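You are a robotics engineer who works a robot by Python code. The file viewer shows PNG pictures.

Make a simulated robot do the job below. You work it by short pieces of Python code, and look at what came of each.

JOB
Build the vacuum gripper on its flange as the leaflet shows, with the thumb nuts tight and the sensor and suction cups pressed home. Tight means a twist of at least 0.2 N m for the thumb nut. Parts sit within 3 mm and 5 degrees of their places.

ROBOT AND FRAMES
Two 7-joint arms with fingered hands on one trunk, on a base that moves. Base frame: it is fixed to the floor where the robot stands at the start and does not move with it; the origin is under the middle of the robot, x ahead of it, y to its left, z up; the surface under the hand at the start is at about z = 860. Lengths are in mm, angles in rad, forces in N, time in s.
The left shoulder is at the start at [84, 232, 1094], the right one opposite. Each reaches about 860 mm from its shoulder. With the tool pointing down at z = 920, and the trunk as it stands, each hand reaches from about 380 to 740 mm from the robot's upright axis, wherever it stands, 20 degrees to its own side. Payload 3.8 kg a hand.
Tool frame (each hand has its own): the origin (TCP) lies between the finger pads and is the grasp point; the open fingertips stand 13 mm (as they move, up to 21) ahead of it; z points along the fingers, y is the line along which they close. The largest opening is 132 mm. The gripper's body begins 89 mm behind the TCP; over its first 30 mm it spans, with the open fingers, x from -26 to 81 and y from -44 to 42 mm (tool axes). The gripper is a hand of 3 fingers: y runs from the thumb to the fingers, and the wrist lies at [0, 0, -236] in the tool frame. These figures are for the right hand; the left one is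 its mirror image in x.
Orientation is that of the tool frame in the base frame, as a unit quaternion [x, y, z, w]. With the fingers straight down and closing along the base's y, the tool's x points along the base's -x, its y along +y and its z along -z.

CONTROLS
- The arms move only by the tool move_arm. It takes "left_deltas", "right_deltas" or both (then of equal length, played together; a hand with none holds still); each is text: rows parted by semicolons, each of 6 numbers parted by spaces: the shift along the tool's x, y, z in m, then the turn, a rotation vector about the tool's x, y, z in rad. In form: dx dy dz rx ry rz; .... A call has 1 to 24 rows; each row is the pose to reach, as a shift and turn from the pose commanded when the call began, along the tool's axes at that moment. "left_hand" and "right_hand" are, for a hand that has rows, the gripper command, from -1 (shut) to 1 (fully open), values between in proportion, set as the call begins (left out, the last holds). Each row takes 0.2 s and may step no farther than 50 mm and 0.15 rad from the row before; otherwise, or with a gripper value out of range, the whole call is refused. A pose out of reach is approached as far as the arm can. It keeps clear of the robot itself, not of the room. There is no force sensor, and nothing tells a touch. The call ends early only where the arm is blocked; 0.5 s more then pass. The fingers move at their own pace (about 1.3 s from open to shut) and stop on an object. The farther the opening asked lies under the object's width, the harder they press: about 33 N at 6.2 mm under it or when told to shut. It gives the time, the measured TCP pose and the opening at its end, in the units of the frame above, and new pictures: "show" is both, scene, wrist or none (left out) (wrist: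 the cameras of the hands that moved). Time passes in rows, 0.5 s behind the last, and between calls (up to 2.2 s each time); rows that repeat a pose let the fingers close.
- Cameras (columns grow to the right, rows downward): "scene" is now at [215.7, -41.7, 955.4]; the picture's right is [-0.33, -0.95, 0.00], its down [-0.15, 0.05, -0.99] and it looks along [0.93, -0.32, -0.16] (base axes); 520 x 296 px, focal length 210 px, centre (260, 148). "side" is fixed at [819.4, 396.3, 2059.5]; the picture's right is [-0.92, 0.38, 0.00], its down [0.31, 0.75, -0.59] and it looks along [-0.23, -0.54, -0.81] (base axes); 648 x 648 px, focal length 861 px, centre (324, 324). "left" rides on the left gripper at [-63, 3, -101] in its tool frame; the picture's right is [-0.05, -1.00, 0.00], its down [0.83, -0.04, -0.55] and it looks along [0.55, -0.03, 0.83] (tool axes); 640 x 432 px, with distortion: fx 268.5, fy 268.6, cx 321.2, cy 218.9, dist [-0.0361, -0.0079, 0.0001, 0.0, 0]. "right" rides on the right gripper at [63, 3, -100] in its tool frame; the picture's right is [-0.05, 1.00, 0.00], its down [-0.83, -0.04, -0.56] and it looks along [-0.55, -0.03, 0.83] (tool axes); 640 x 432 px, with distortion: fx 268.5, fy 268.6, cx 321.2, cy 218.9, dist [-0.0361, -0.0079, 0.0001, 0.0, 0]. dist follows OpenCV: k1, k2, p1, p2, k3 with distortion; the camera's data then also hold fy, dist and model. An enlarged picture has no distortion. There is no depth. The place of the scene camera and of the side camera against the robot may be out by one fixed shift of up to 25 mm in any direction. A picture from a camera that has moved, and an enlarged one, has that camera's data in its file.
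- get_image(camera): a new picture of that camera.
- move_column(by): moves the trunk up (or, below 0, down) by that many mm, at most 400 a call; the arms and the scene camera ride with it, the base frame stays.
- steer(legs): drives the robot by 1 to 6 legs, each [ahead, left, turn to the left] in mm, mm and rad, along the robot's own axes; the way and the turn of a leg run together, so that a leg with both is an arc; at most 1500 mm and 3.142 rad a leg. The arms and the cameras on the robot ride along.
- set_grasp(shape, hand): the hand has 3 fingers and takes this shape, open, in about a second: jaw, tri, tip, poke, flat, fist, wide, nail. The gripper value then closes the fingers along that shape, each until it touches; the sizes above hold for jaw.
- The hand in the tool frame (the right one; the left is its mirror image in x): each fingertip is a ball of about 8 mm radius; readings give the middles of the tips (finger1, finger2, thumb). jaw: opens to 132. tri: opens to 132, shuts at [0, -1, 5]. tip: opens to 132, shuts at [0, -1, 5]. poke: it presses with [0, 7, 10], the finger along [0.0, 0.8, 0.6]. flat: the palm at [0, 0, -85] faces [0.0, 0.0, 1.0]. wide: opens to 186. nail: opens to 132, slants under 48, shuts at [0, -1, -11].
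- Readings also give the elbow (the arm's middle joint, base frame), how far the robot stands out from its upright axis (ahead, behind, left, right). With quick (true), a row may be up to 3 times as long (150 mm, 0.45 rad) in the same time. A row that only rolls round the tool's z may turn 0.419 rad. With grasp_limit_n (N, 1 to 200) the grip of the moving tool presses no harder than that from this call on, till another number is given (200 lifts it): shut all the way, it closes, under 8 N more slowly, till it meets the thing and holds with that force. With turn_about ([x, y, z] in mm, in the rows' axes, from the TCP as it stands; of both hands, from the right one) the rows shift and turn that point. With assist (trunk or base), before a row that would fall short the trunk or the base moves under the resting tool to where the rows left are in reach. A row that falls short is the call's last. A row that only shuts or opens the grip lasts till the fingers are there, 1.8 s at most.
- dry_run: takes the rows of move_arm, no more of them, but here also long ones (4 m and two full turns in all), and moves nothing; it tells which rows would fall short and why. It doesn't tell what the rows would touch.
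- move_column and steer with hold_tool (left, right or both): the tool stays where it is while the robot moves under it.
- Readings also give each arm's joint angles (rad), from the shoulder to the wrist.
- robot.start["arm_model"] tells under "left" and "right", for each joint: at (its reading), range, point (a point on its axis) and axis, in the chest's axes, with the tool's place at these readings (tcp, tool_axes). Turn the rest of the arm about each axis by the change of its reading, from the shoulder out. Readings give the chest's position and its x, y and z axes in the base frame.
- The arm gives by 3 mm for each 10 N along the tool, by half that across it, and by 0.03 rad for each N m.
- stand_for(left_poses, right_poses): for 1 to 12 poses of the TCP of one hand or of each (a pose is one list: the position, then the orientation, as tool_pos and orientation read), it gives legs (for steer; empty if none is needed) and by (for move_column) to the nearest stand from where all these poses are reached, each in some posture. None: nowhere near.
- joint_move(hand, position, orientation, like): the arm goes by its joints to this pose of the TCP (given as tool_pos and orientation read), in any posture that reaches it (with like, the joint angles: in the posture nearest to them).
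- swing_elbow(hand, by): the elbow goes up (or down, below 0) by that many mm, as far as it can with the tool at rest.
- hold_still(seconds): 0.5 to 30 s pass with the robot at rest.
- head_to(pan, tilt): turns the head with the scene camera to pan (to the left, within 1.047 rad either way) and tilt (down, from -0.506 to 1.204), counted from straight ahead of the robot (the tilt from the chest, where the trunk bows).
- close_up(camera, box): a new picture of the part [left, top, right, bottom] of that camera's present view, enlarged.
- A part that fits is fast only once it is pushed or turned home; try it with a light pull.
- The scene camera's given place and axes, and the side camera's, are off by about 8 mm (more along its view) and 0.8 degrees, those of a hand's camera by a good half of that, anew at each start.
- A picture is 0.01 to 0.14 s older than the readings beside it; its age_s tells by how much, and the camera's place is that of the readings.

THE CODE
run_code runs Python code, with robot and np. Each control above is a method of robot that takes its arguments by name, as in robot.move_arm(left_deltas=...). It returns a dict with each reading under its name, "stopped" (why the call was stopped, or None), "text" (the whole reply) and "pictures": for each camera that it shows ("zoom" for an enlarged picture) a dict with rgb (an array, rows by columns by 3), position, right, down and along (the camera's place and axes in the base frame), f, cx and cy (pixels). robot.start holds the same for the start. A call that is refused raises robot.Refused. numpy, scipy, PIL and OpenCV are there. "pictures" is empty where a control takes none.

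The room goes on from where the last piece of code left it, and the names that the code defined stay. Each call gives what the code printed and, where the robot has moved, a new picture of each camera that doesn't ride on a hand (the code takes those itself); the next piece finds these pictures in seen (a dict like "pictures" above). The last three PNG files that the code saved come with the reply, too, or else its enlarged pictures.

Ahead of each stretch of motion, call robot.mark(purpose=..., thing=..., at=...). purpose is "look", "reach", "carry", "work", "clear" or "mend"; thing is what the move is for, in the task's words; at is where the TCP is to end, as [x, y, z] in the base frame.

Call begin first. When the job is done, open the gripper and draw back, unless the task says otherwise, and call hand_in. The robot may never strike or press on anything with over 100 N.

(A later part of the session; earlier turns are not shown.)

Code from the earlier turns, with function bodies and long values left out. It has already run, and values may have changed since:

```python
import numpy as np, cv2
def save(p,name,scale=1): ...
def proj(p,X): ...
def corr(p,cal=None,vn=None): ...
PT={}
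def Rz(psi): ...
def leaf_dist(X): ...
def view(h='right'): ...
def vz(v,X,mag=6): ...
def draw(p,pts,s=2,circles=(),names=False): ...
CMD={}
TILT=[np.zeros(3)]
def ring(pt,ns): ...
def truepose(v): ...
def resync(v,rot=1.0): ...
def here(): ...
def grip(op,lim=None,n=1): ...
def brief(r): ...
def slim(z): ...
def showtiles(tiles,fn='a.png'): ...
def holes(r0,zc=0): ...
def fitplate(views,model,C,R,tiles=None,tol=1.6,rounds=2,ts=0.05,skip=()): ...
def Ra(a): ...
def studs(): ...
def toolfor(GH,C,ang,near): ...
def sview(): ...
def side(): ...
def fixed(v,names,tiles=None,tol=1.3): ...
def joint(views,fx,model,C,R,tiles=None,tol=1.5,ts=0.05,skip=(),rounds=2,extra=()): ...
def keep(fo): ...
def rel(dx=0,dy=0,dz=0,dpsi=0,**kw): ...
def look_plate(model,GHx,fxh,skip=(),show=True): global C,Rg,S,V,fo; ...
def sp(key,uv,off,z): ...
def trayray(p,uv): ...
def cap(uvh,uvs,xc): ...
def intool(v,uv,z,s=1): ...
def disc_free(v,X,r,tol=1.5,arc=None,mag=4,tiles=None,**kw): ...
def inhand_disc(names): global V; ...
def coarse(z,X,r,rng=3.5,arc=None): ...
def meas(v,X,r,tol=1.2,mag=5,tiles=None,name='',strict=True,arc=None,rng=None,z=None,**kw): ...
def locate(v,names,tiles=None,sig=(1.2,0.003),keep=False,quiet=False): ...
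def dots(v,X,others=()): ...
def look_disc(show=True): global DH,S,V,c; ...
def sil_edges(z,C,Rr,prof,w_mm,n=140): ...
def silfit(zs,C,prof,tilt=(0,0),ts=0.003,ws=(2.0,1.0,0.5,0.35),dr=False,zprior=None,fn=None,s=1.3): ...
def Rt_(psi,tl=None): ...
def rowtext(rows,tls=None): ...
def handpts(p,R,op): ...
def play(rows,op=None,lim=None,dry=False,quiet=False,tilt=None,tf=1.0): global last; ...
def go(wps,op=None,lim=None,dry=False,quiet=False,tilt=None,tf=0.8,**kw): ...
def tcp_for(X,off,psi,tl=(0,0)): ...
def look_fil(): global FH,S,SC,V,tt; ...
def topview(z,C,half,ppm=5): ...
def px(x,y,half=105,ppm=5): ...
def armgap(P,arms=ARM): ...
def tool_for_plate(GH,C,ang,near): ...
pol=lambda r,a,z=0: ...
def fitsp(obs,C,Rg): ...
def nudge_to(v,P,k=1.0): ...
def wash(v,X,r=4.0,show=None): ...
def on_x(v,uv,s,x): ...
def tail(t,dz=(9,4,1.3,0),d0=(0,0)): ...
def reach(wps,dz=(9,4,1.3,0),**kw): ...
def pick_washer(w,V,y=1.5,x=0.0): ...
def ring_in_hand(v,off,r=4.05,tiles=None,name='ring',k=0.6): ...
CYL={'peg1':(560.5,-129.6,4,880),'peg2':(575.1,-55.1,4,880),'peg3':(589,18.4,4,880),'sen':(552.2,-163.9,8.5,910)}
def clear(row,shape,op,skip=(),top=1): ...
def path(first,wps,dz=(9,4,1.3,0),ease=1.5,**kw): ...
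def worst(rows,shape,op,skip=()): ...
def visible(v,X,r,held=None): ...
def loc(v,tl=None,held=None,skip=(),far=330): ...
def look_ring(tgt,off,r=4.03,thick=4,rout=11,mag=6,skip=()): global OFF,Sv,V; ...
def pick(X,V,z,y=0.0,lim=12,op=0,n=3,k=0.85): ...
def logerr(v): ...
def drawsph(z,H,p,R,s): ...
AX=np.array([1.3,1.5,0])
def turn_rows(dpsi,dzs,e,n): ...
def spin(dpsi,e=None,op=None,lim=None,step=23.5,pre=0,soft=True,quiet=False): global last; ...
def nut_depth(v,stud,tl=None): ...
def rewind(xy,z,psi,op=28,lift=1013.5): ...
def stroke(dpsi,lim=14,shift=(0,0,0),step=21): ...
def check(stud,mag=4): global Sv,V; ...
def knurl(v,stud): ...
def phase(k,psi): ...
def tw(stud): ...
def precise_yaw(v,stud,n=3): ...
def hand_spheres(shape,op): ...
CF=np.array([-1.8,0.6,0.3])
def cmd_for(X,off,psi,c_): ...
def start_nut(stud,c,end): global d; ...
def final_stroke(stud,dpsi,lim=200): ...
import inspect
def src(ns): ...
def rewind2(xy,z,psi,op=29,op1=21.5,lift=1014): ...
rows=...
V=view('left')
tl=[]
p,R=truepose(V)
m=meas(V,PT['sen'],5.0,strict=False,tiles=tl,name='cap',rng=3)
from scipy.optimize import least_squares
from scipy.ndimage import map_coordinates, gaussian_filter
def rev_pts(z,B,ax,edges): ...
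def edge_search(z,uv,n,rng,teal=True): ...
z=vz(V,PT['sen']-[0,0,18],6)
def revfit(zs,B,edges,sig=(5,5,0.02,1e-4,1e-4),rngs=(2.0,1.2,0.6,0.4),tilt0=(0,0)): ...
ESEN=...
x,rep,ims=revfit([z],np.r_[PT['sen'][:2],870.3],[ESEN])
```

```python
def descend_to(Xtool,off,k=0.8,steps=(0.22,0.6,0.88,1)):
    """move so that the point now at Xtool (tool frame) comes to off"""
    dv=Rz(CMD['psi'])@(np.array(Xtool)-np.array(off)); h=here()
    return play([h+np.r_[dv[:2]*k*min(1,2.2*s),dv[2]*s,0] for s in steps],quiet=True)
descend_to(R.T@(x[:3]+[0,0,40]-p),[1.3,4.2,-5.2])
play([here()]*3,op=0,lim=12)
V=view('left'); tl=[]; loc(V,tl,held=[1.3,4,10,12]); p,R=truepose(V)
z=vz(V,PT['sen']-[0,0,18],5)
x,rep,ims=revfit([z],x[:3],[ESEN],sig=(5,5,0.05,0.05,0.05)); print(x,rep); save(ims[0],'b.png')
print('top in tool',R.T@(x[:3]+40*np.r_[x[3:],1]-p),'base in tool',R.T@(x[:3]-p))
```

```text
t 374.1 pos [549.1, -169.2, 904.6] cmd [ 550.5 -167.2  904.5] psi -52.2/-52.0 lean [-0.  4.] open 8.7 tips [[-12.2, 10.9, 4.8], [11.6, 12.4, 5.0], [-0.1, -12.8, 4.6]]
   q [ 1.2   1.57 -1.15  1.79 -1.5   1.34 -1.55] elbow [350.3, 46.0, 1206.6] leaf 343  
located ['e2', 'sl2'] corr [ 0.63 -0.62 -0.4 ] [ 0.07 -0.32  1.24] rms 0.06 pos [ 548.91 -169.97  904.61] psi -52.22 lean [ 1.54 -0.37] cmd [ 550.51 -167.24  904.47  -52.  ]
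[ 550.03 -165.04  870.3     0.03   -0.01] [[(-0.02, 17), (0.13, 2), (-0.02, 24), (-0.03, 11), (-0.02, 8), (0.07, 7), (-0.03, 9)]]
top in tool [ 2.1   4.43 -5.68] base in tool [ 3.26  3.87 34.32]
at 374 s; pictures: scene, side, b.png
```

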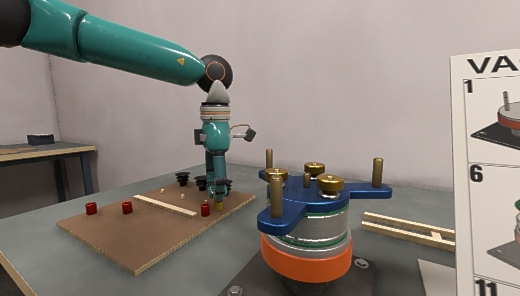

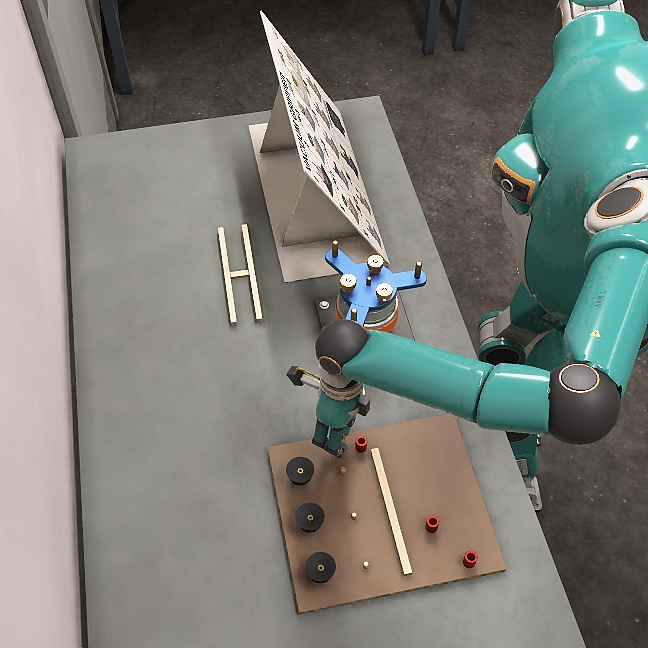

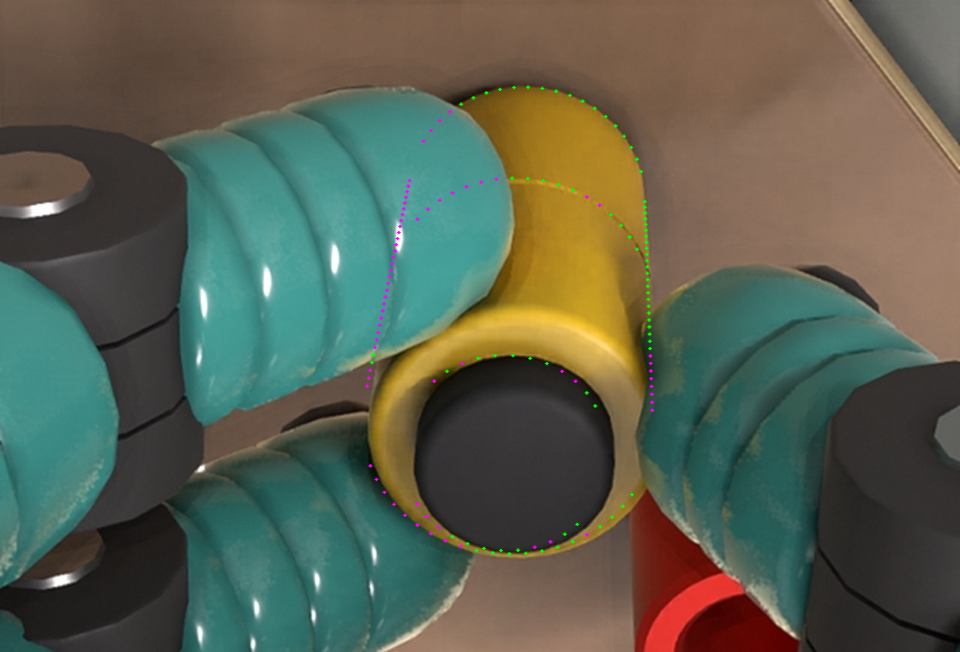

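```python
CYL.pop('sen'); SB=R.T@(x[:3]-p); SA=R.T@np.r_[x[3:],1]   # base and axis of the held part in the tool
def held_clear(rows,sb,r,skip=()):
    rr=np.vstack([np.linspace(a,b,5)[1:] for a,b in zip(rows[:-1],rows[1:])]); best=(99,None)
    for q in rr:
        B=q[:3]+Rz(q[3])@(sb-AX)
        for n,(cx,cy,cr,zt) in CYL.items():
            if n in skip: continue
            dr=np.hypot(B[0]-cx,B[1]-cy)-cr-r; dz=B[2]-zt; dd=np.hypot(dr,dz) if dr>0 and dz>0 else max(dr,dz)
            if dd<best[0]: best=(round(float(dd),1),n)
    return best
def ok_rows(rows,tl=None):
    txt=robot.dry_run(left_deltas=rowtext(rows[:24],[TILT[0] if tl is None else tl]*len(rows[:24])))['text'].split('\n')[0]; print(len(rows),'rows:',txt[:200],'| leaf %.0f'%min(leaf_dist(handpts(q[:3],Rz(q[3]),45)).min() for q in rows)); return 'every row' in txt and len(rows)<=24
t=cmd_for(PT['P0']+[0,0,4.5],SB,-101,CF); print(t)
h=here()
rows=path([h+[0,0,3,0],h+[0,0,12,0]],[np.r_[546,-176,985,-60],np.r_[490,-262,1075,-80],np.r_[432,-342,1078,-96],t],dz=(4,1.3,0),w=8.3,ease=1.2)
print(rows.round(0)); a,b=worst(rows,'jaw',10),held_clear(rows,SB,9,skip=('P0',)); print(a,b)
assert ok_rows(rows) and a[0]>6 and b[0]>8
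robot.mark(purpose='carry',thing='sensor',at=[float(v) for v in t[:3].round()])
play(rows)
V=view('left'); tl=[]; loc(V,tl,held=[2,4,12,14]); p,R=truepose(V); Sv=sview(); showtiles(tl)
z=vz(V,p+R@SB+[0,0,10],4); zs=vz(Sv,p+R@SB+[0,0,5],6)
x,rep,ims=revfit([z],p+R@SB,[ESEN],sig=(5,5,0.3,0.05,0.05),tilt0=(R@SA)[:2]); print(x,rep,'base minus pin top',x[:3]-PT['P0'])
save(ims[0],'b.png'); save(draw(zs,['P0',x[:3]],2),'c.png')
```

```text
[ 416.8  -364.67 1039.52 -101.  ]
[[ 551. -167.  907.  -52.]
 [ 551. -167.  916.  -52.]
 [ 550. -168.  933.  -54.]
 [ 547. -173.  972.  -58.]
 [ 540. -186. 1008.  -64.]
 [ 526. -207. 1039.  -69.]
 [ 509. -233. 1063.  -74.]
 [ 489. -264. 1075.  -80.]
 [ 465. -296. 1077.  -87.]
 [ 442. -328. 1078.  -93.]
 [ 422. -357. 1066.  -99.]
 [ 417. -365. 1053. -101.]
 [ 417. -365. 1044. -101.]
 [ 417. -365. 1041. -101.]
 [ 417. -365. 1040. -101.]]
(15.9, 'sl1') (10.3, 'Bt')
15 rows: every row is in reach | leaf 66
t 377.4 pos [415.5, -365.2, 1040.4] cmd [ 416.8 -364.7 1039.5] psi -101.1/-101.0 lean [-2. -1.] open 8.7 tips [[-12.2, 10.9, 4.8], [11.6, 12.4, 5.0], [-0.1, -12.8, 4.6]]
   q [ 1.59  1.2  -1.02  2.08 -1.35  1.71 -1.66] elbow [416.6, -70.7, 1228.6] leaf 211  
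located ['At', 'e4'] corr [ 0.79 -0.02  0.03] [-0.07  0.31  0.06] rms 0.05 pos [ 414.9  -365.05 1039.46] psi -101.22 lean [-1.74 -0.78] cmd [ 416.8  -364.67 1039.52 -101.  ]
[ 418.78 -362.91 1005.21    0.01   -0.02] [[(-0.01, 7), (0.05, 2), (-0.01, 15), (-0.13, 11), (0.07, 12), (0.1, 12), (-0.02, 11)]] base minus pin top [ 1.08 -0.31  4.21]
at 377 s; pictures: scene, side, a.png, b.png, c.png
```

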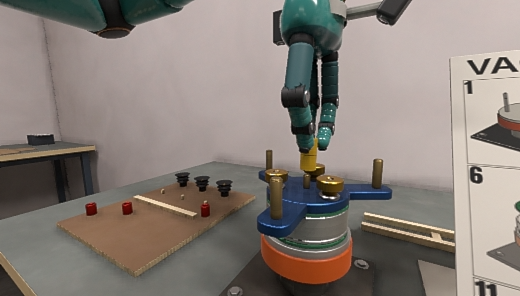

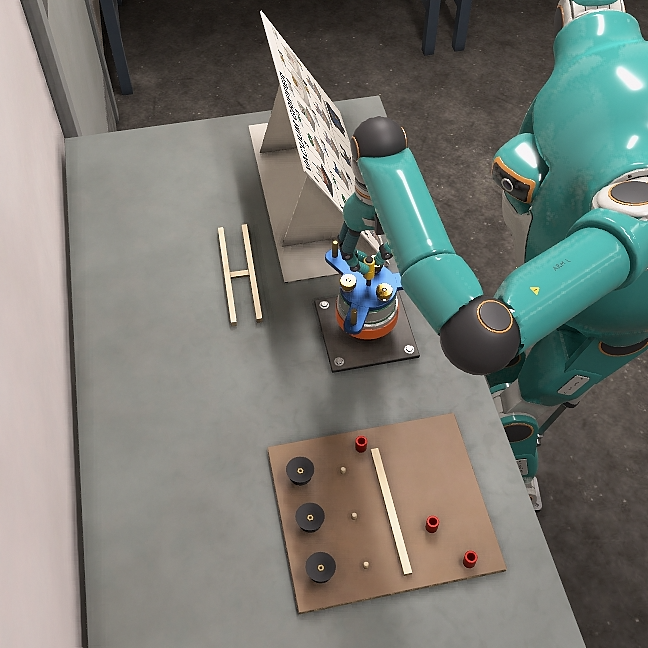

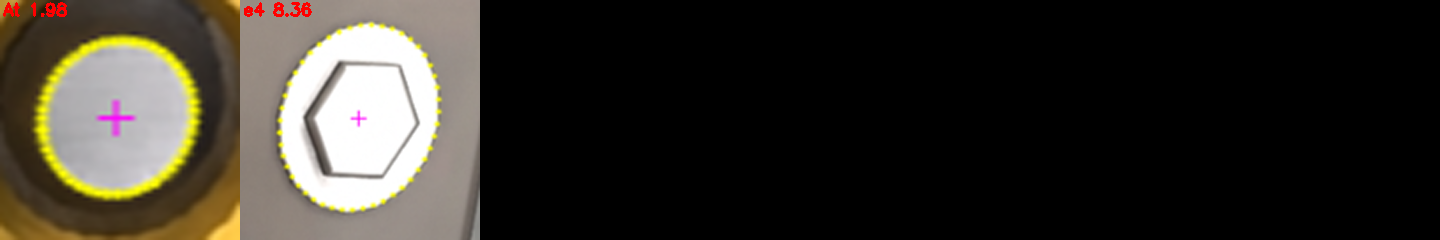

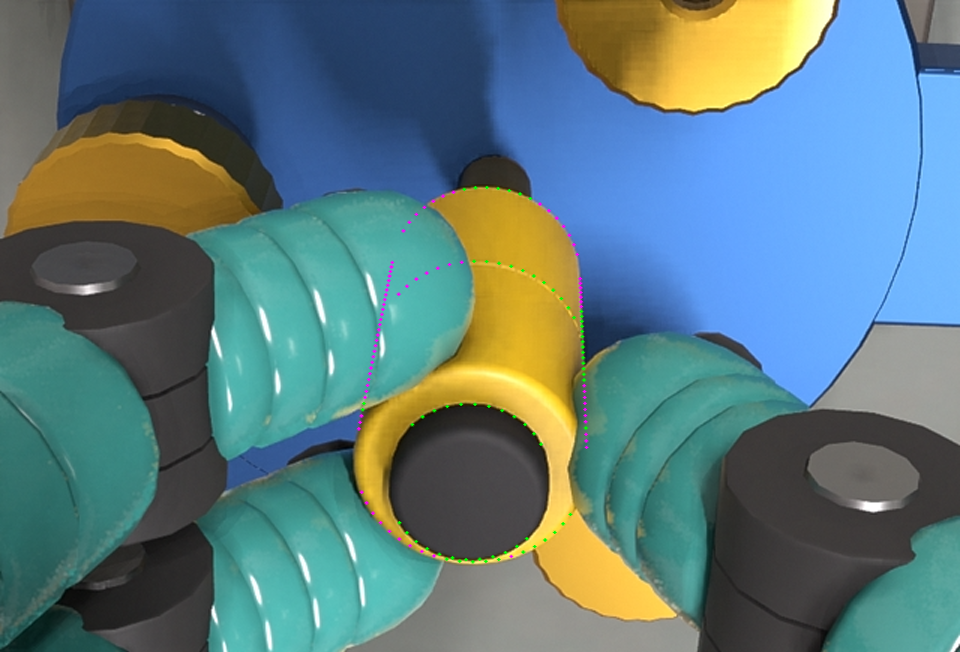

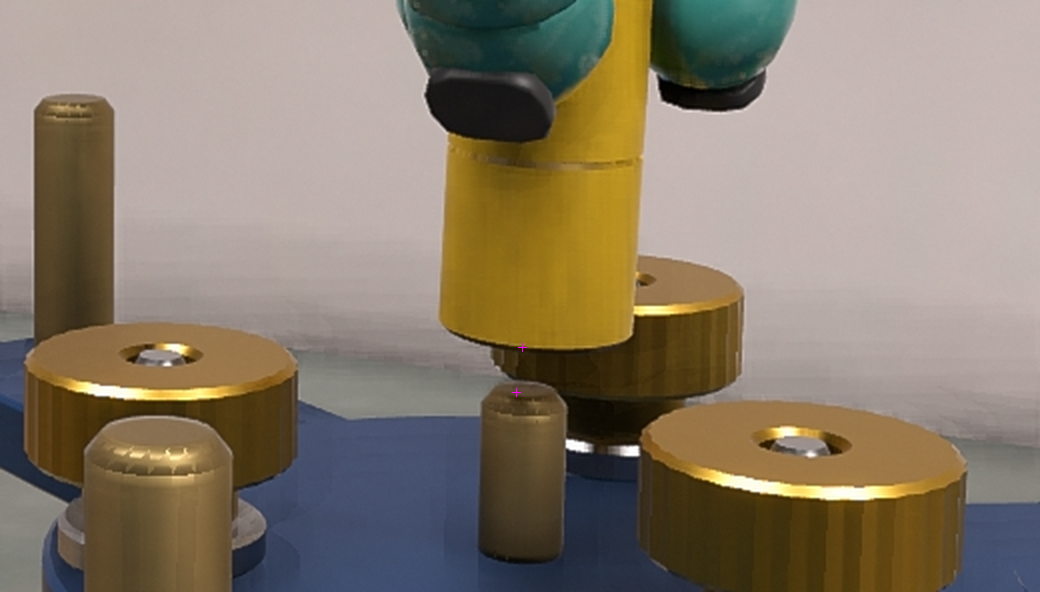

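```python
def edge_search(z,uv,n,rng,teal=True):
    im=gaussian_filter(z['rgb'].astype(float),(0.8,0.8,0)); s=np.arange(-rng,rng+0.01,0.25)
    Q=uv[:,None]+s[None,:,None]*n[:,None]
    pr=np.stack([map_coordinates(im[...,c],[Q[...,1]-0.5,Q[...,0]-0.5],order=1,mode='nearest') for c in range(3)],-1)
    g=np.linalg.norm(pr[:,4:]-pr[:,:-4],axis=2); ss=s[2:-2]; g2=g*np.exp(-0.5*(ss/rng)**2); j=g2.argmax(1); ok=(g.max(1)>4)&(j>0)&(j<len(ss)-1)
    if teal: ok&=~((pr[...,1]>pr[...,0]*1.35+5)&(pr[...,2]>pr[...,0]*1.2)&(pr[...,2]<pr[...,1]*1.12)).any(1)
    H,W=im.shape[:2]; ok&=(uv[:,0]>3)&(uv[:,0]<W-3)&(uv[:,1]>3)&(uv[:,1]<H-3)
    return uv+ss[j][:,None]*n,ok
def lat(z,X):
    u=(np.array(X)-corr(z)['position'])[:2]; u/=np.linalg.norm(u); return np.array([u[1],-u[0]]),u
def pair(B,ax,Eh,Es,pin,Ph,Ps,mag=4,hz=10,sz=0.3):
    """held part (base B, axis ax) against a pin standing at pin (its foot); returns part's base minus pin's axis"""
    z=vz(V,B+[0,0,hz],mag); zs=vz(Sv,B+[0,0,0],6); ims=[]; A=[];b=[];Wt=[]
    xh,rh,i1=revfit([z],B,[Eh],sig=(5,5,sz,0.05,0.05),tilt0=ax[:2])
    ph,rph,i2=revfit([z],pin,[Ph],sig=(1,1,0.02,1e-4,1e-4),rngs=(1.5,0.8,0.4)) if Ph else (np.r_[pin,0,0],None,i1)
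    xs,rs,i3=revfit([zs],xh[:3],[Es],sig=(1,1,3,0.03,0.03),tilt0=xh[3:],rngs=(2.5,1.5,0.7,0.5))
    ps,rps,i4=revfit([zs],pin,[Ps],sig=(1,1,3,1e-4,1e-4),rngs=(2.0,1.2,0.6,0.4))
    l,u=lat(z,B); ls,us=lat(zs,B); dh=(xh-ph)[:2]; ds=(xs-ps)[:2]
    A=np.array([l/0.15,u/0.6,ls/0.15]); b=np.array([l@dh/0.15,u@dh/0.6,ls@ds/0.15]); dd=np.linalg.lstsq(A,b,rcond=None)[0]
    print('hand: part',xh[:3],'tilt',(xh[3:]*1000).round(0),'pin',ph[:2],'diff',dh,'| scene lateral %.2f (hand says %.2f), tilt lateral %.0f (hand %.0f), base over foot %.2f'%(ls@ds,ls@dh,ls@xs[3:]*1000,ls@xh[3:]*1000,xs[2]-ps[2]))
    print('   res',rh,rph,rs,rps); print('   combined offset',dd)
    mg=lambda a,b:np.where((np.abs(b.astype(int)-[0,255,0]).sum(2)<150)[...,None]|(np.abs(b.astype(int)-[255,0,255]).sum(2)<150)[...,None],b,a)
    I1=mg(i1[0],i2[0]); I2=mg(i3[0],i4[0]); I2=cv2.resize(I2,None,fx=I1.shape[0]/I2.shape[0],fy=I1.shape[0]/I2.shape[0],interpolation=cv2.INTER_CUBIC)
    save(np.hstack([I1[:,100:-100],I2[:I1.shape[0],200:-200]]),'b.png')
    return dd,xh,ph,xs,ps
ESEN_S=[('s',8.95,1,15,(1,)),('s',8.95,1,15,(-1,)),('c',8.95,0.3,-60,60),('c',8.95,17,-30,60)]
P0H=[('c',4,0,-75,75)]; P0S=[('s',4,1,12,(1,)),('s',4,1,12,(-1,)),('c',4,0,-60,60)]
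foot=np.r_[PT['P0'][:2],985.3]
dd,xh,ph,xs,ps=pair(x[:3],np.r_[x[3:],1],ESEN,ESEN_S,foot,P0H,P0S)
save(V['rgb'][:40,:40],'c.png');save(V['rgb'][:40,:40],'a.png')
```

```text
hand: part [ 418.81 -362.95 1005.32] tilt [ 11. -23.] pin [ 418.31 -362.84] diff [ 0.5  -0.11] | scene lateral 0.78 (hand says 0.17), tilt lateral 18 (hand 25), base over foot 21.65
   res [[(-0.01, 17), (0.02, 5), (-0.04, 23), (-0.1, 13), (0.05, 12), (0.08, 12), (0.0, 11)]] [[(-0.01, 11)]] [[(0.05, 15), (-0.01, 15), (0.01, 18), (-0.01, 14)]] [[(0.0, 12), (0.0, 12), (-0.0, 9)]]
   combined offset [ 0.4 -0.7]
at 377 s; pictures: b.png, c.png, a.png
```

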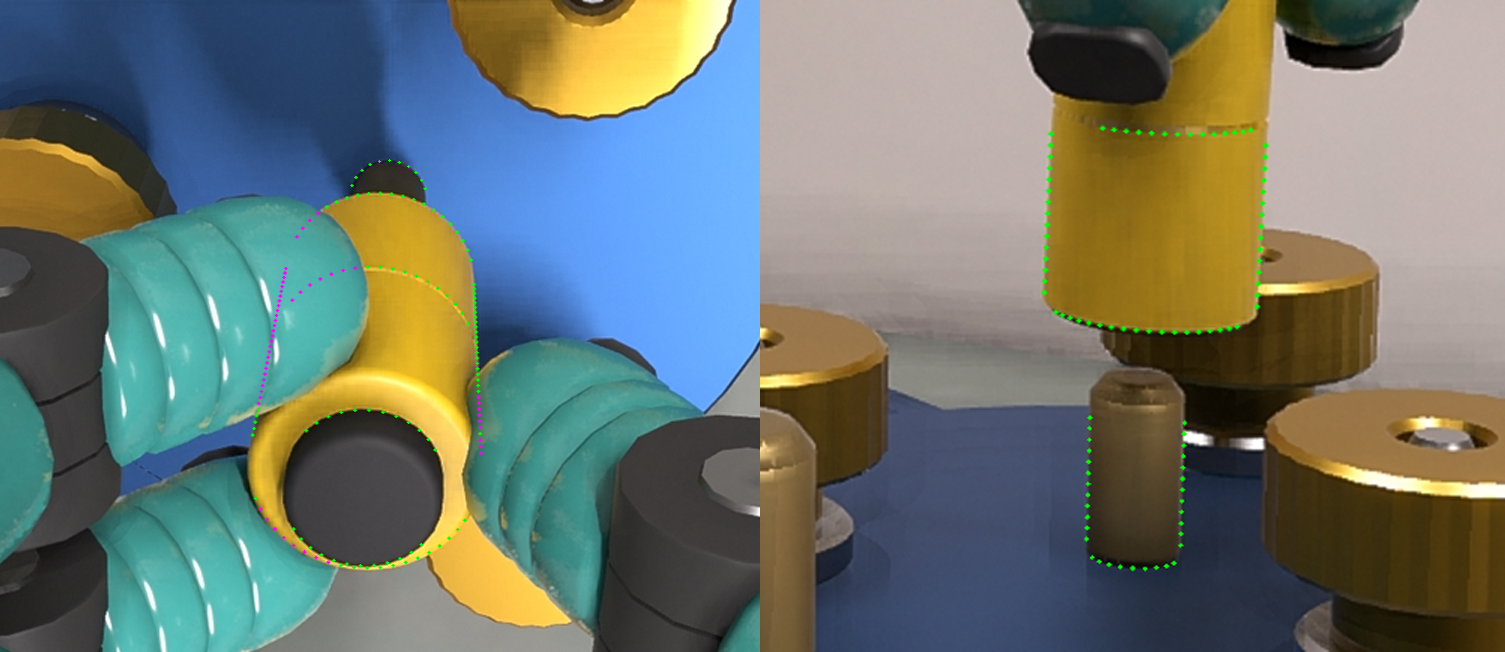

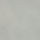

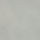

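```python
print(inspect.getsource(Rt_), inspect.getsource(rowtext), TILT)
def upright(axis,frac=1.0):
    """tilt of the hand (as play takes it) that stands this axis upright"""
    a=np.array(axis,float); a/=np.linalg.norm(a); w=np.cross(a,[0,0,1.0])*frac; return w
print(upright([0.011,-0.021,1]))
for tt in ([0.02,0,0],[0,0.02,0]): print(Rt_(0,np.array(tt))[:,2])
save(V['rgb'][:40,:40],'b.png')
```

```text
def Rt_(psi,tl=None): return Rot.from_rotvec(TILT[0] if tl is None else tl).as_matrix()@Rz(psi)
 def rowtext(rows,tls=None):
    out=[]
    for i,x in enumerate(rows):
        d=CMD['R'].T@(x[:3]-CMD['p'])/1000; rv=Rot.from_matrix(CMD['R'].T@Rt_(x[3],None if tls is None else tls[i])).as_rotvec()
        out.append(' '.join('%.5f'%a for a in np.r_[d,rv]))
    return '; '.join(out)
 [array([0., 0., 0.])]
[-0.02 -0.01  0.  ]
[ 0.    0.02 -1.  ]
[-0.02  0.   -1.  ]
at 377 s; pictures: b.png
```

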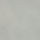

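```python
def ease_on(B,dxy,dz,w=None,steps=(0.18,0.5,0.8,1),k=0.8):
    """move the held part's base B by -k*dxy and dz, tilting the hand by w about it"""
    p,R=truepose(V); w=np.zeros(3) if w is None else w; sh=np.r_[-k*np.array(dxy),0]-np.cross(w,B-p); h=here()
    return play([h+np.r_[sh[:2],sh[2]+dz*s,0] for s in steps],tilt=(TILT[0]+w)[:2],tf=1/len(steps))
def held_now(held):
    global V,Sv,p,R
    V=view('left'); tl=[]; loc(V,tl,held=held); p,R=truepose(V); Sv=sview(); showtiles(tl)
SB=R.T@(xh[:3]-p); SA=R.T@np.r_[xh[3:],1]
PT['P0'][:2]=ph[:2]; foot=np.r_[ph[:2],985.3]
ease_on(xh[:3],dd,-8,upright([0.011,-0.021,1]))
held_now([2,4,12,14])
P0S2=[('s',4,1,7,(1,)),('s',4,1,7,(-1,)),('c',4,0,-60,60)]
dd,xh,ph,xs,ps=pair(p+R@SB,R@SA,ESEN,ESEN_S,foot,None,P0S2); print('base in tool',R.T@(xh[:3]-p),'was',SB)
```

```text
t 378.4 pos [414.8, -363.9, 1033.0] cmd [ 416.1 -363.4 1031.5] psi -101.0/-101.0 lean [  6. -16.] open 8.7 tips [[-12.2, 10.9, 4.8], [11.6, 12.4, 5.0], [-0.1, -12.8, 4.6]]
   q [ 1.57  1.22 -1.02  2.1  -1.36  1.68 -1.66] elbow [413.6, -64.6, 1225.0] leaf 210  
located ['At', 'e4'] corr [-0.63 -0.28 -0.38] [ 0.79 -0.7  -0.21] rms 0.09 pos [ 413.95 -363.69 1032.48] psi -101.09 lean [  3.39 -16.51] cmd [ 416.1  -363.39 1031.52 -101.  ]
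hand: part [ 418.05 -362.19  998.43] tilt [ 5. -8.] pin [ 418.31 -362.84] diff [-0.26  0.65] | scene lateral -0.25 (hand says -0.68), tilt lateral 8 (hand 8), base over foot 14.50
   res [[(-0.01, 17), (-0.01, 5), (-0.03, 23), (-0.11, 12), (0.04, 12), (0.09, 12), (-0.01, 11)]] None [[(0.06, 15), (-0.04, 15), (-0.0, 18), (0.02, 14)]] [[(-0.0, 7), (-0.0, 7), (-0.01, 9)]]
   combined offset [-0.34  0.24]
base in tool [ 2.8   3.51 34.04] was [ 2.86  3.48 34.13]
at 378 s; pictures: scene, side, a.png, b.png
```

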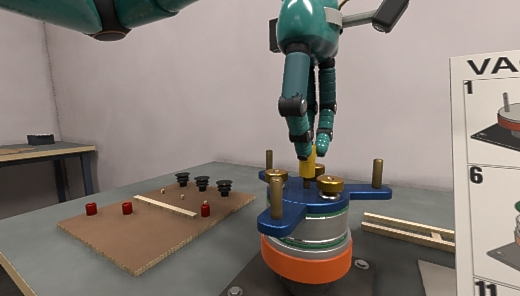

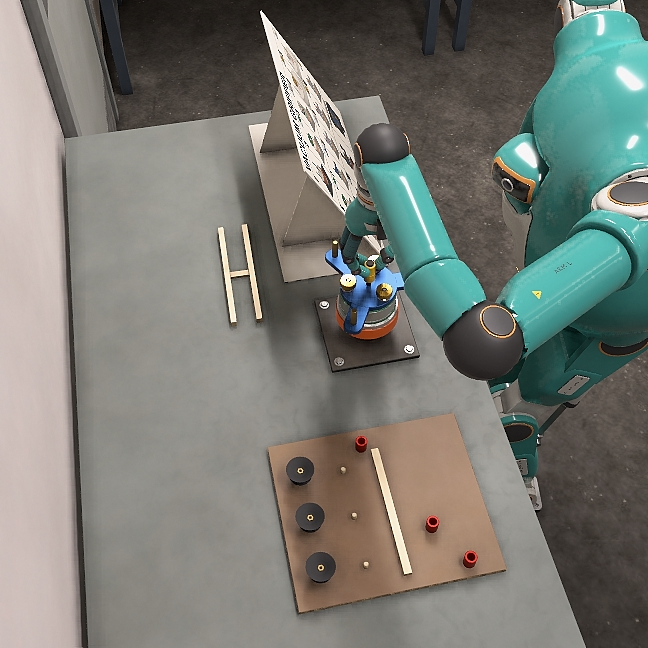

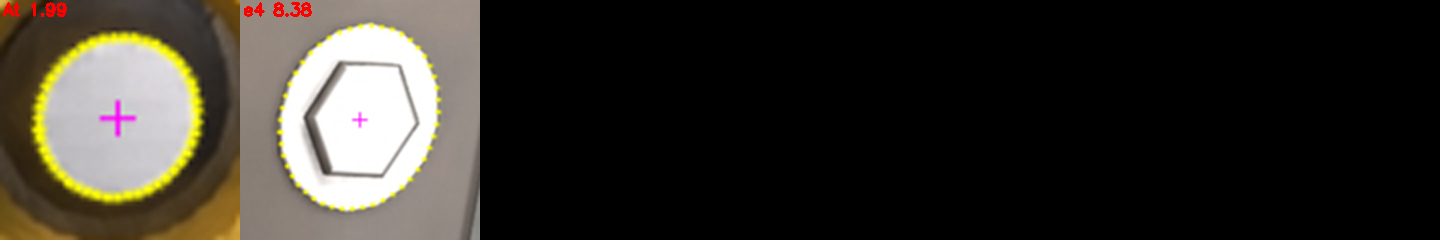

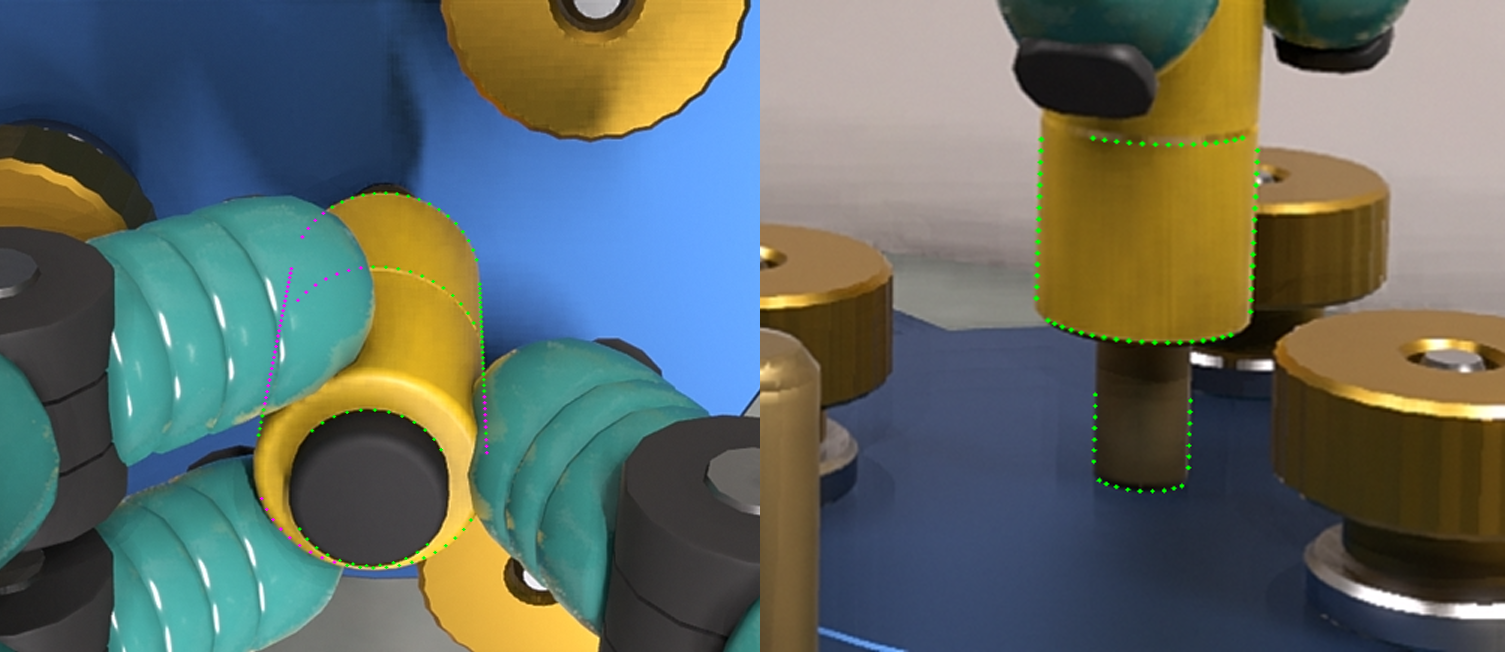

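```python
robot.mark(purpose='work',thing='sensor',at=[float(v) for v in (here()[:3]-[0,0,13]).round()])
h=here(); c=np.r_[-dd*0.6,0,0]
play([h+c+[0,0,-z,0] for z in (1.5,5,9,12.5,15,16.5)],op=0,lim=26)
held_now([2,4,12,14])
z=vz(V,p+R@SB+[0,0,15],4); x,rep,ims=revfit([z],p+R@SB,[ESEN],sig=(1,1,3,0.03,0.03),tilt0=(R@SA)[:2]); print(x,rep,'base in tool',R.T@(x[:3]-p))
zs=vz(Sv,foot+[0,0,12],6); save(np.hstack([ims[0][:592],draw(zs,[foot],2)[:592]]),'b.png')
```

```text
t 380.0 pos [416.0, -364.8, 1018.3] cmd [ 416.3 -363.5 1015. ] psi -101.1/-101.0 lean [ 16. -23.] open 6.8 tips [[-11.6, 7.6, 3.7], [11.6, 11.2, 5.3], [-0.3, -8.8, 2.9]]
   q [ 1.54  1.22 -1.03  2.12 -1.41  1.66 -1.66] elbow [417.0, -61.3, 1220.3] leaf 201  
located ['At', 'Ct', 'e4'] corr [1.48 0.65 0.  ] [ 0.39  0.02 -1.02] rms 0.07 pos [ 414.82 -364.21 1017.57] psi -101.25 lean [ 15.89 -22.18] cmd [ 416.31 -363.53 1015.02 -101.  ]
[ 418.49 -362.74  985.1     0.04   -0.02] [[(0.01, 17), (None, 0), (-0.02, 10), (0.06, 8), (0.01, 11), (-0.04, 7), (-0.05, 10)]] base in tool [ 2.77  2.67 32.48]
at 380 s; pictures: scene, side, a.png, b.png
```

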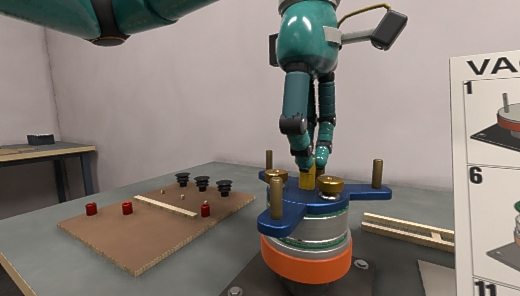

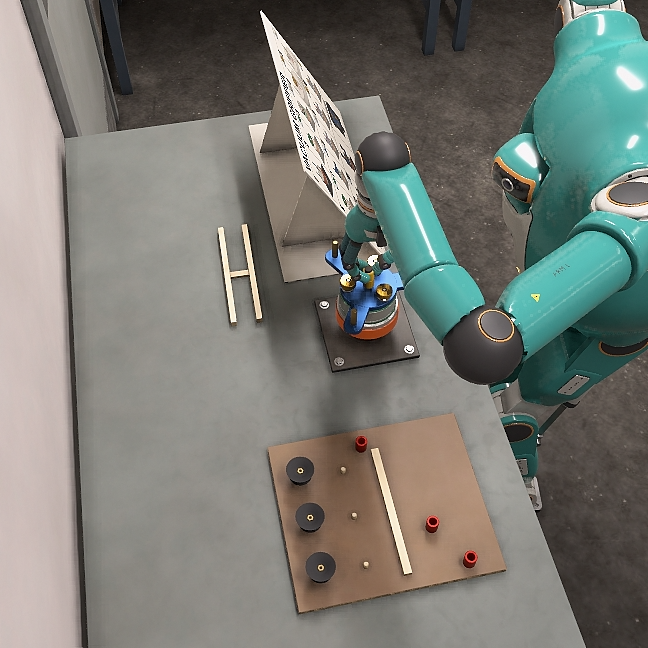

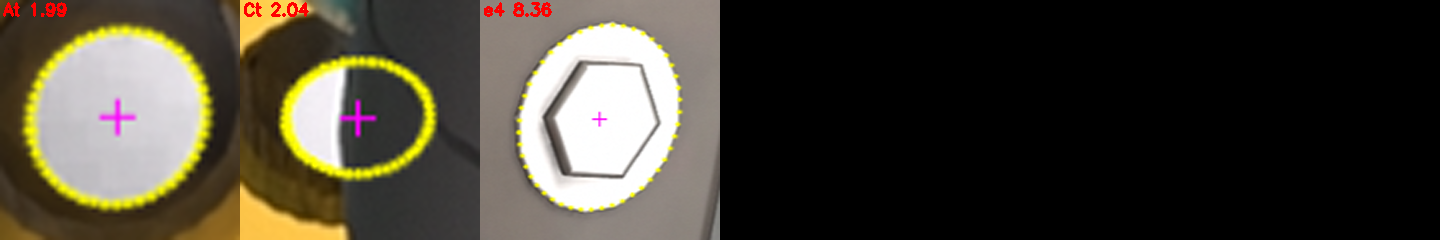

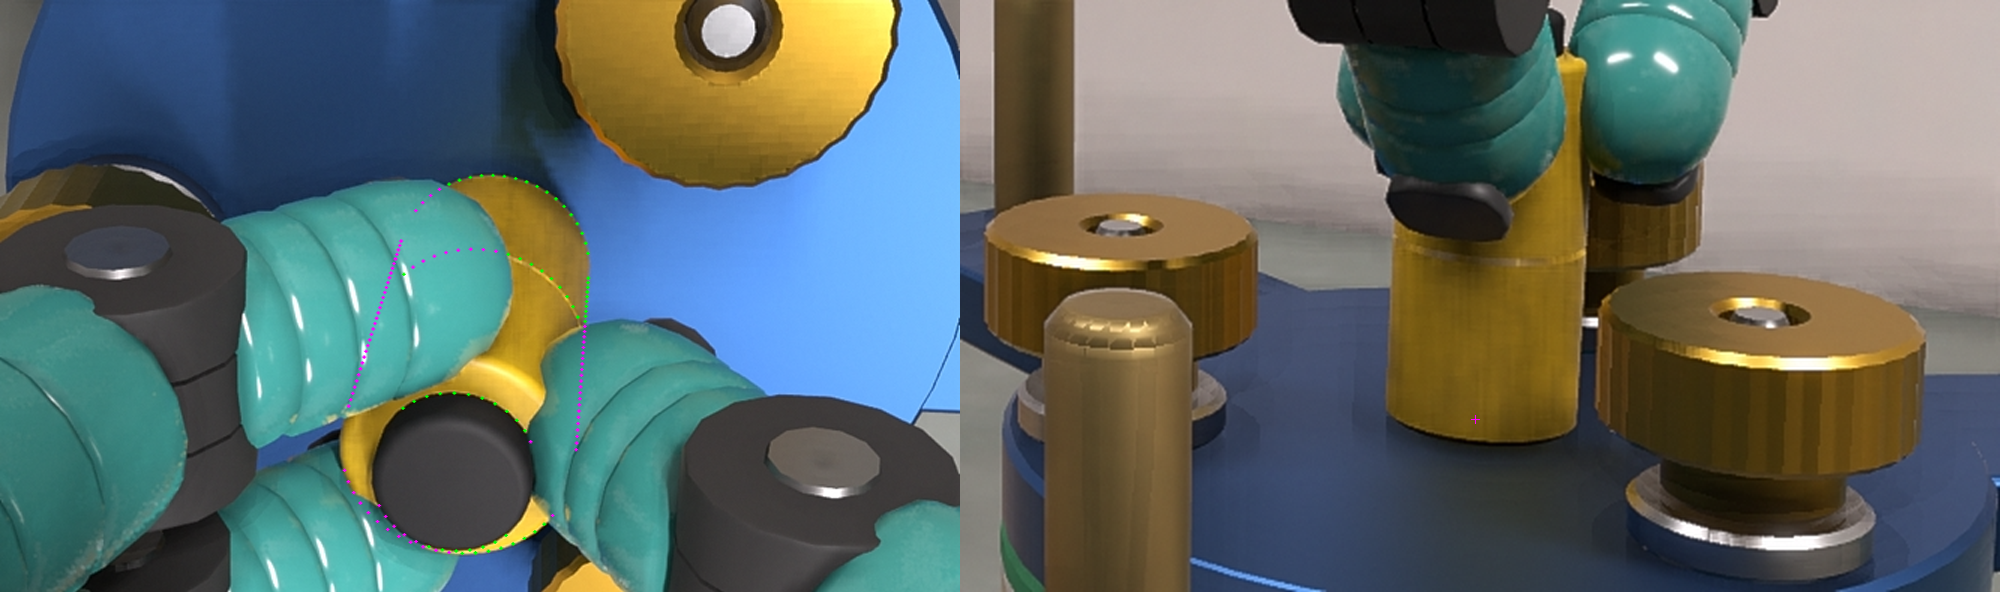

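```python
h=here()
play([h+[0,0,-z,0] for z in (2,4,5)])
held_now([2,4,12,14])
z=vz(V,foot+[0,0,15],4); x,rep,ims=revfit([z],foot,[ESEN],sig=(1,1,3,0.03,0.03)); print(x,rep,'base in tool',R.T@(x[:3]-p),'force ~%.0f N'%((p[2]-CMD['p'][2]-0.5)/0.3))
zs=vz(Sv,foot+[0,0,12],6); save(np.hstack([ims[0][:592],draw(zs,[foot],2)[:592]]),'b.png')
```

```text
t 380.7 pos [415.9, -364.8, 1018.0] cmd [ 416.3 -363.5 1010. ] psi -101.1/-101.0 lean [ 22. -23.] open 7.4 tips [[-11.6, 7.6, 3.7], [11.6, 11.2, 5.3], [-0.3, -8.8, 2.9]]
   q [ 1.54  1.22 -1.03  2.13 -1.42  1.65 -1.65] elbow [412.8, -60.4, 1217.5] leaf 202  
located ['At', 'Ct', 'e4'] corr [ 1.04  0.91 -0.61] [-1.84  0.89 -2.46] rms 0.24 pos [ 414.82 -364.31 1017.34] psi -101.26 lean [ 21.91 -24.09] cmd [ 416.31 -363.53 1010.02 -101.  ]
[ 418.54 -362.86  985.25    0.04   -0.02] [[(0.02, 17), (None, 0), (-0.01, 10), (0.05, 8), (-0.02, 11), (-0.02, 8), (-0.03, 10)]] base in tool [ 2.76  2.52 32.12] force ~23 N
at 381 s; pictures: scene, side, a.png, b.png
```

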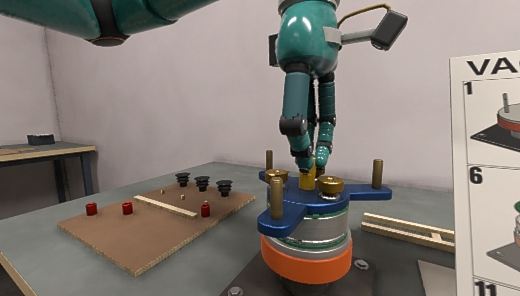

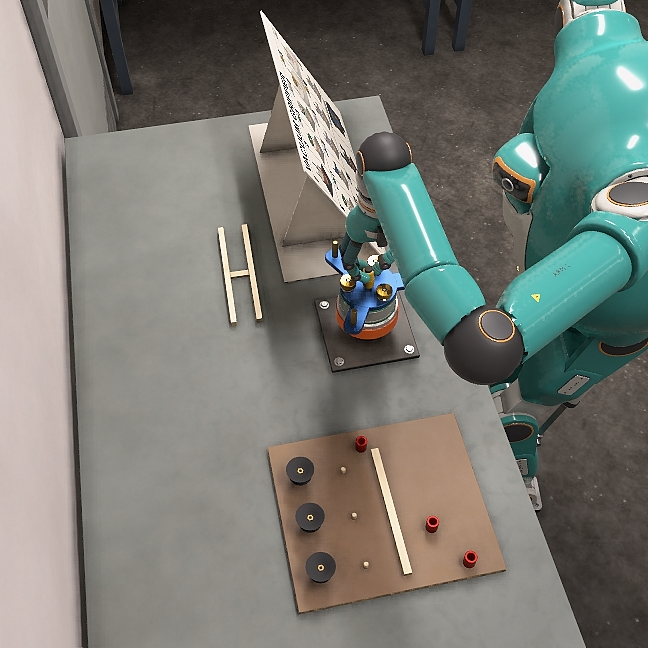

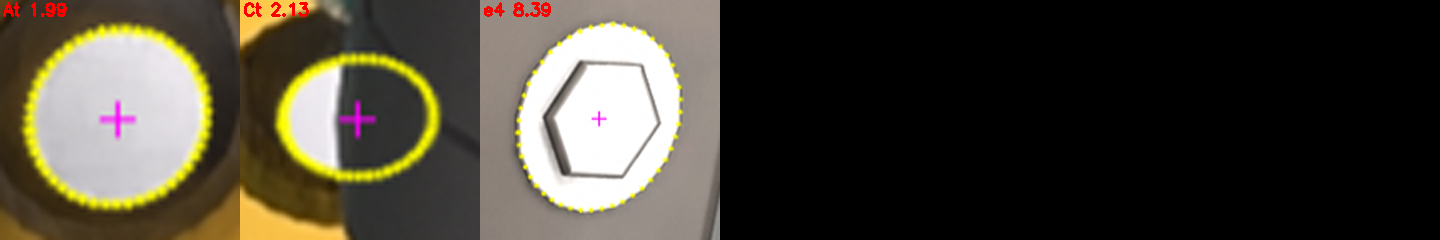

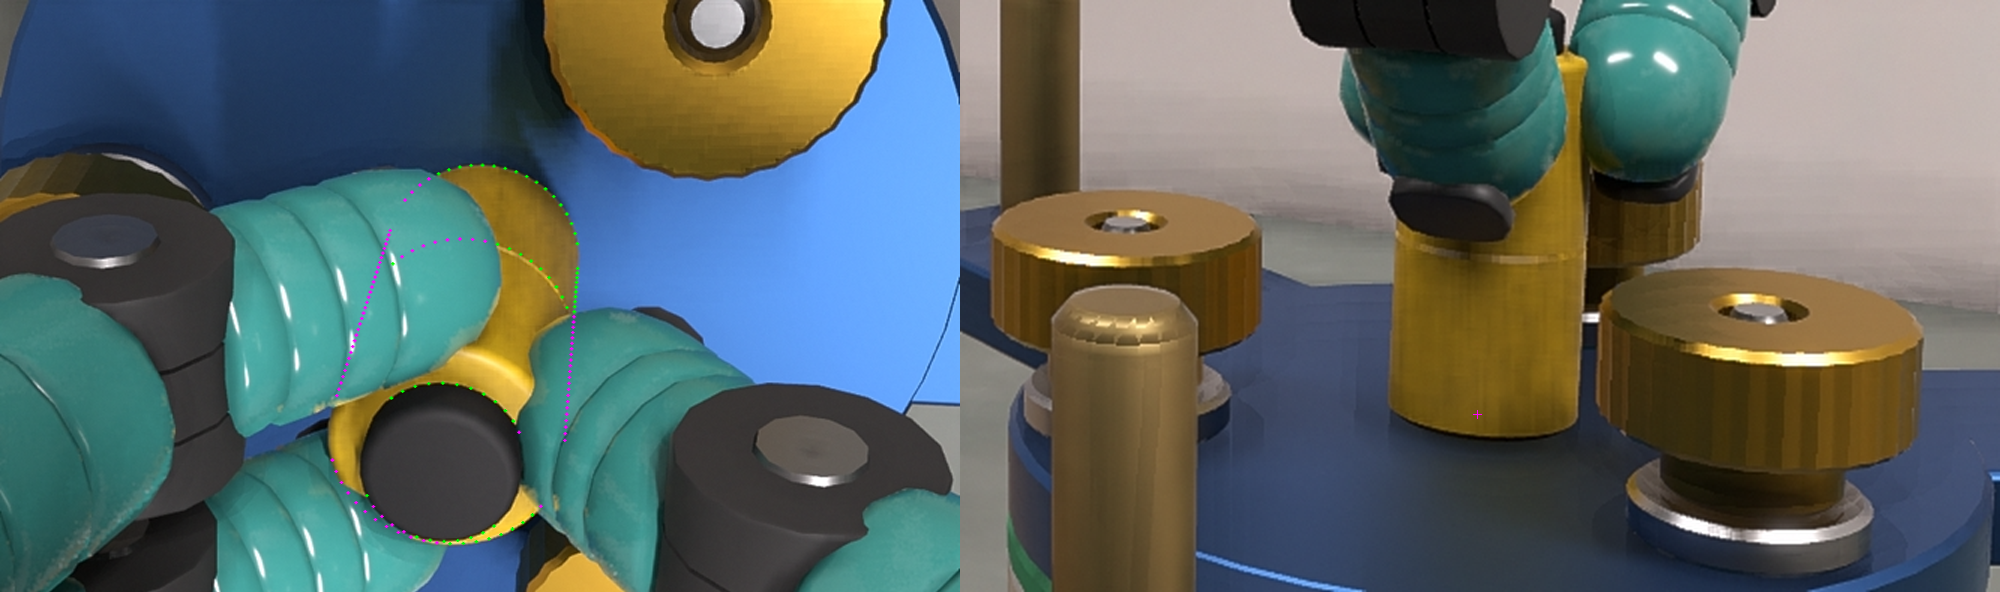

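```python
h=here()
play([np.r_[h[:2],zz,h[3]] for zz in (1014,1017.5,1019.3)])
held_now([2,4,12,14])
z=vz(V,foot+[0,0,15],4); x,rep,ims=revfit([z],foot,[ESEN],sig=(1,1,3,0.03,0.03)); print(x,x[3:]*1000,rep,'base in tool',R.T@(x[:3]-p),'force ~%.0f N'%((p[2]-CMD['p'][2]-0.5)/0.3))
zs=vz(Sv,foot+[0,0,12],6); save(np.hstack([ims[0][:592],draw(zs,[foot],2)[:592]]),'b.png')
```

```text
t 381.6 pos [415.5, -364.7, 1018.6] cmd [ 416.3 -363.5 1019.3] psi -101.1/-101.0 lean [ 15. -21.] open 7.0 tips [[-11.9, 9.1, 3.9], [12.3, 11.6, 5.5], [-0.3, -8.8, 2.9]]
   q [ 1.54  1.22 -1.02  2.13 -1.41  1.66 -1.65] elbow [416.8, -60.9, 1217.5] leaf 201  
located ['At', 'Ct', 'e4'] corr [ 1.03  0.01 -0.72] [-0.49 -1.38 -0.06] rms 0.11 pos [ 414.35 -364.1  1017.82] psi -101.20 lean [ 13.15 -19.57] cmd [ 416.31 -363.53 1019.3  -101.  ]
[ 418.44 -362.84  985.44    0.04   -0.02] [ 36.   -15.86] [[(0.01, 16), (None, 0), (-0.01, 11), (0.03, 8), (0.02, 11), (-0.03, 5), (-0.04, 8)]] base in tool [ 2.56  3.22 32.39] force ~-7 N
at 382 s; pictures: scene, side, a.png, b.png
```

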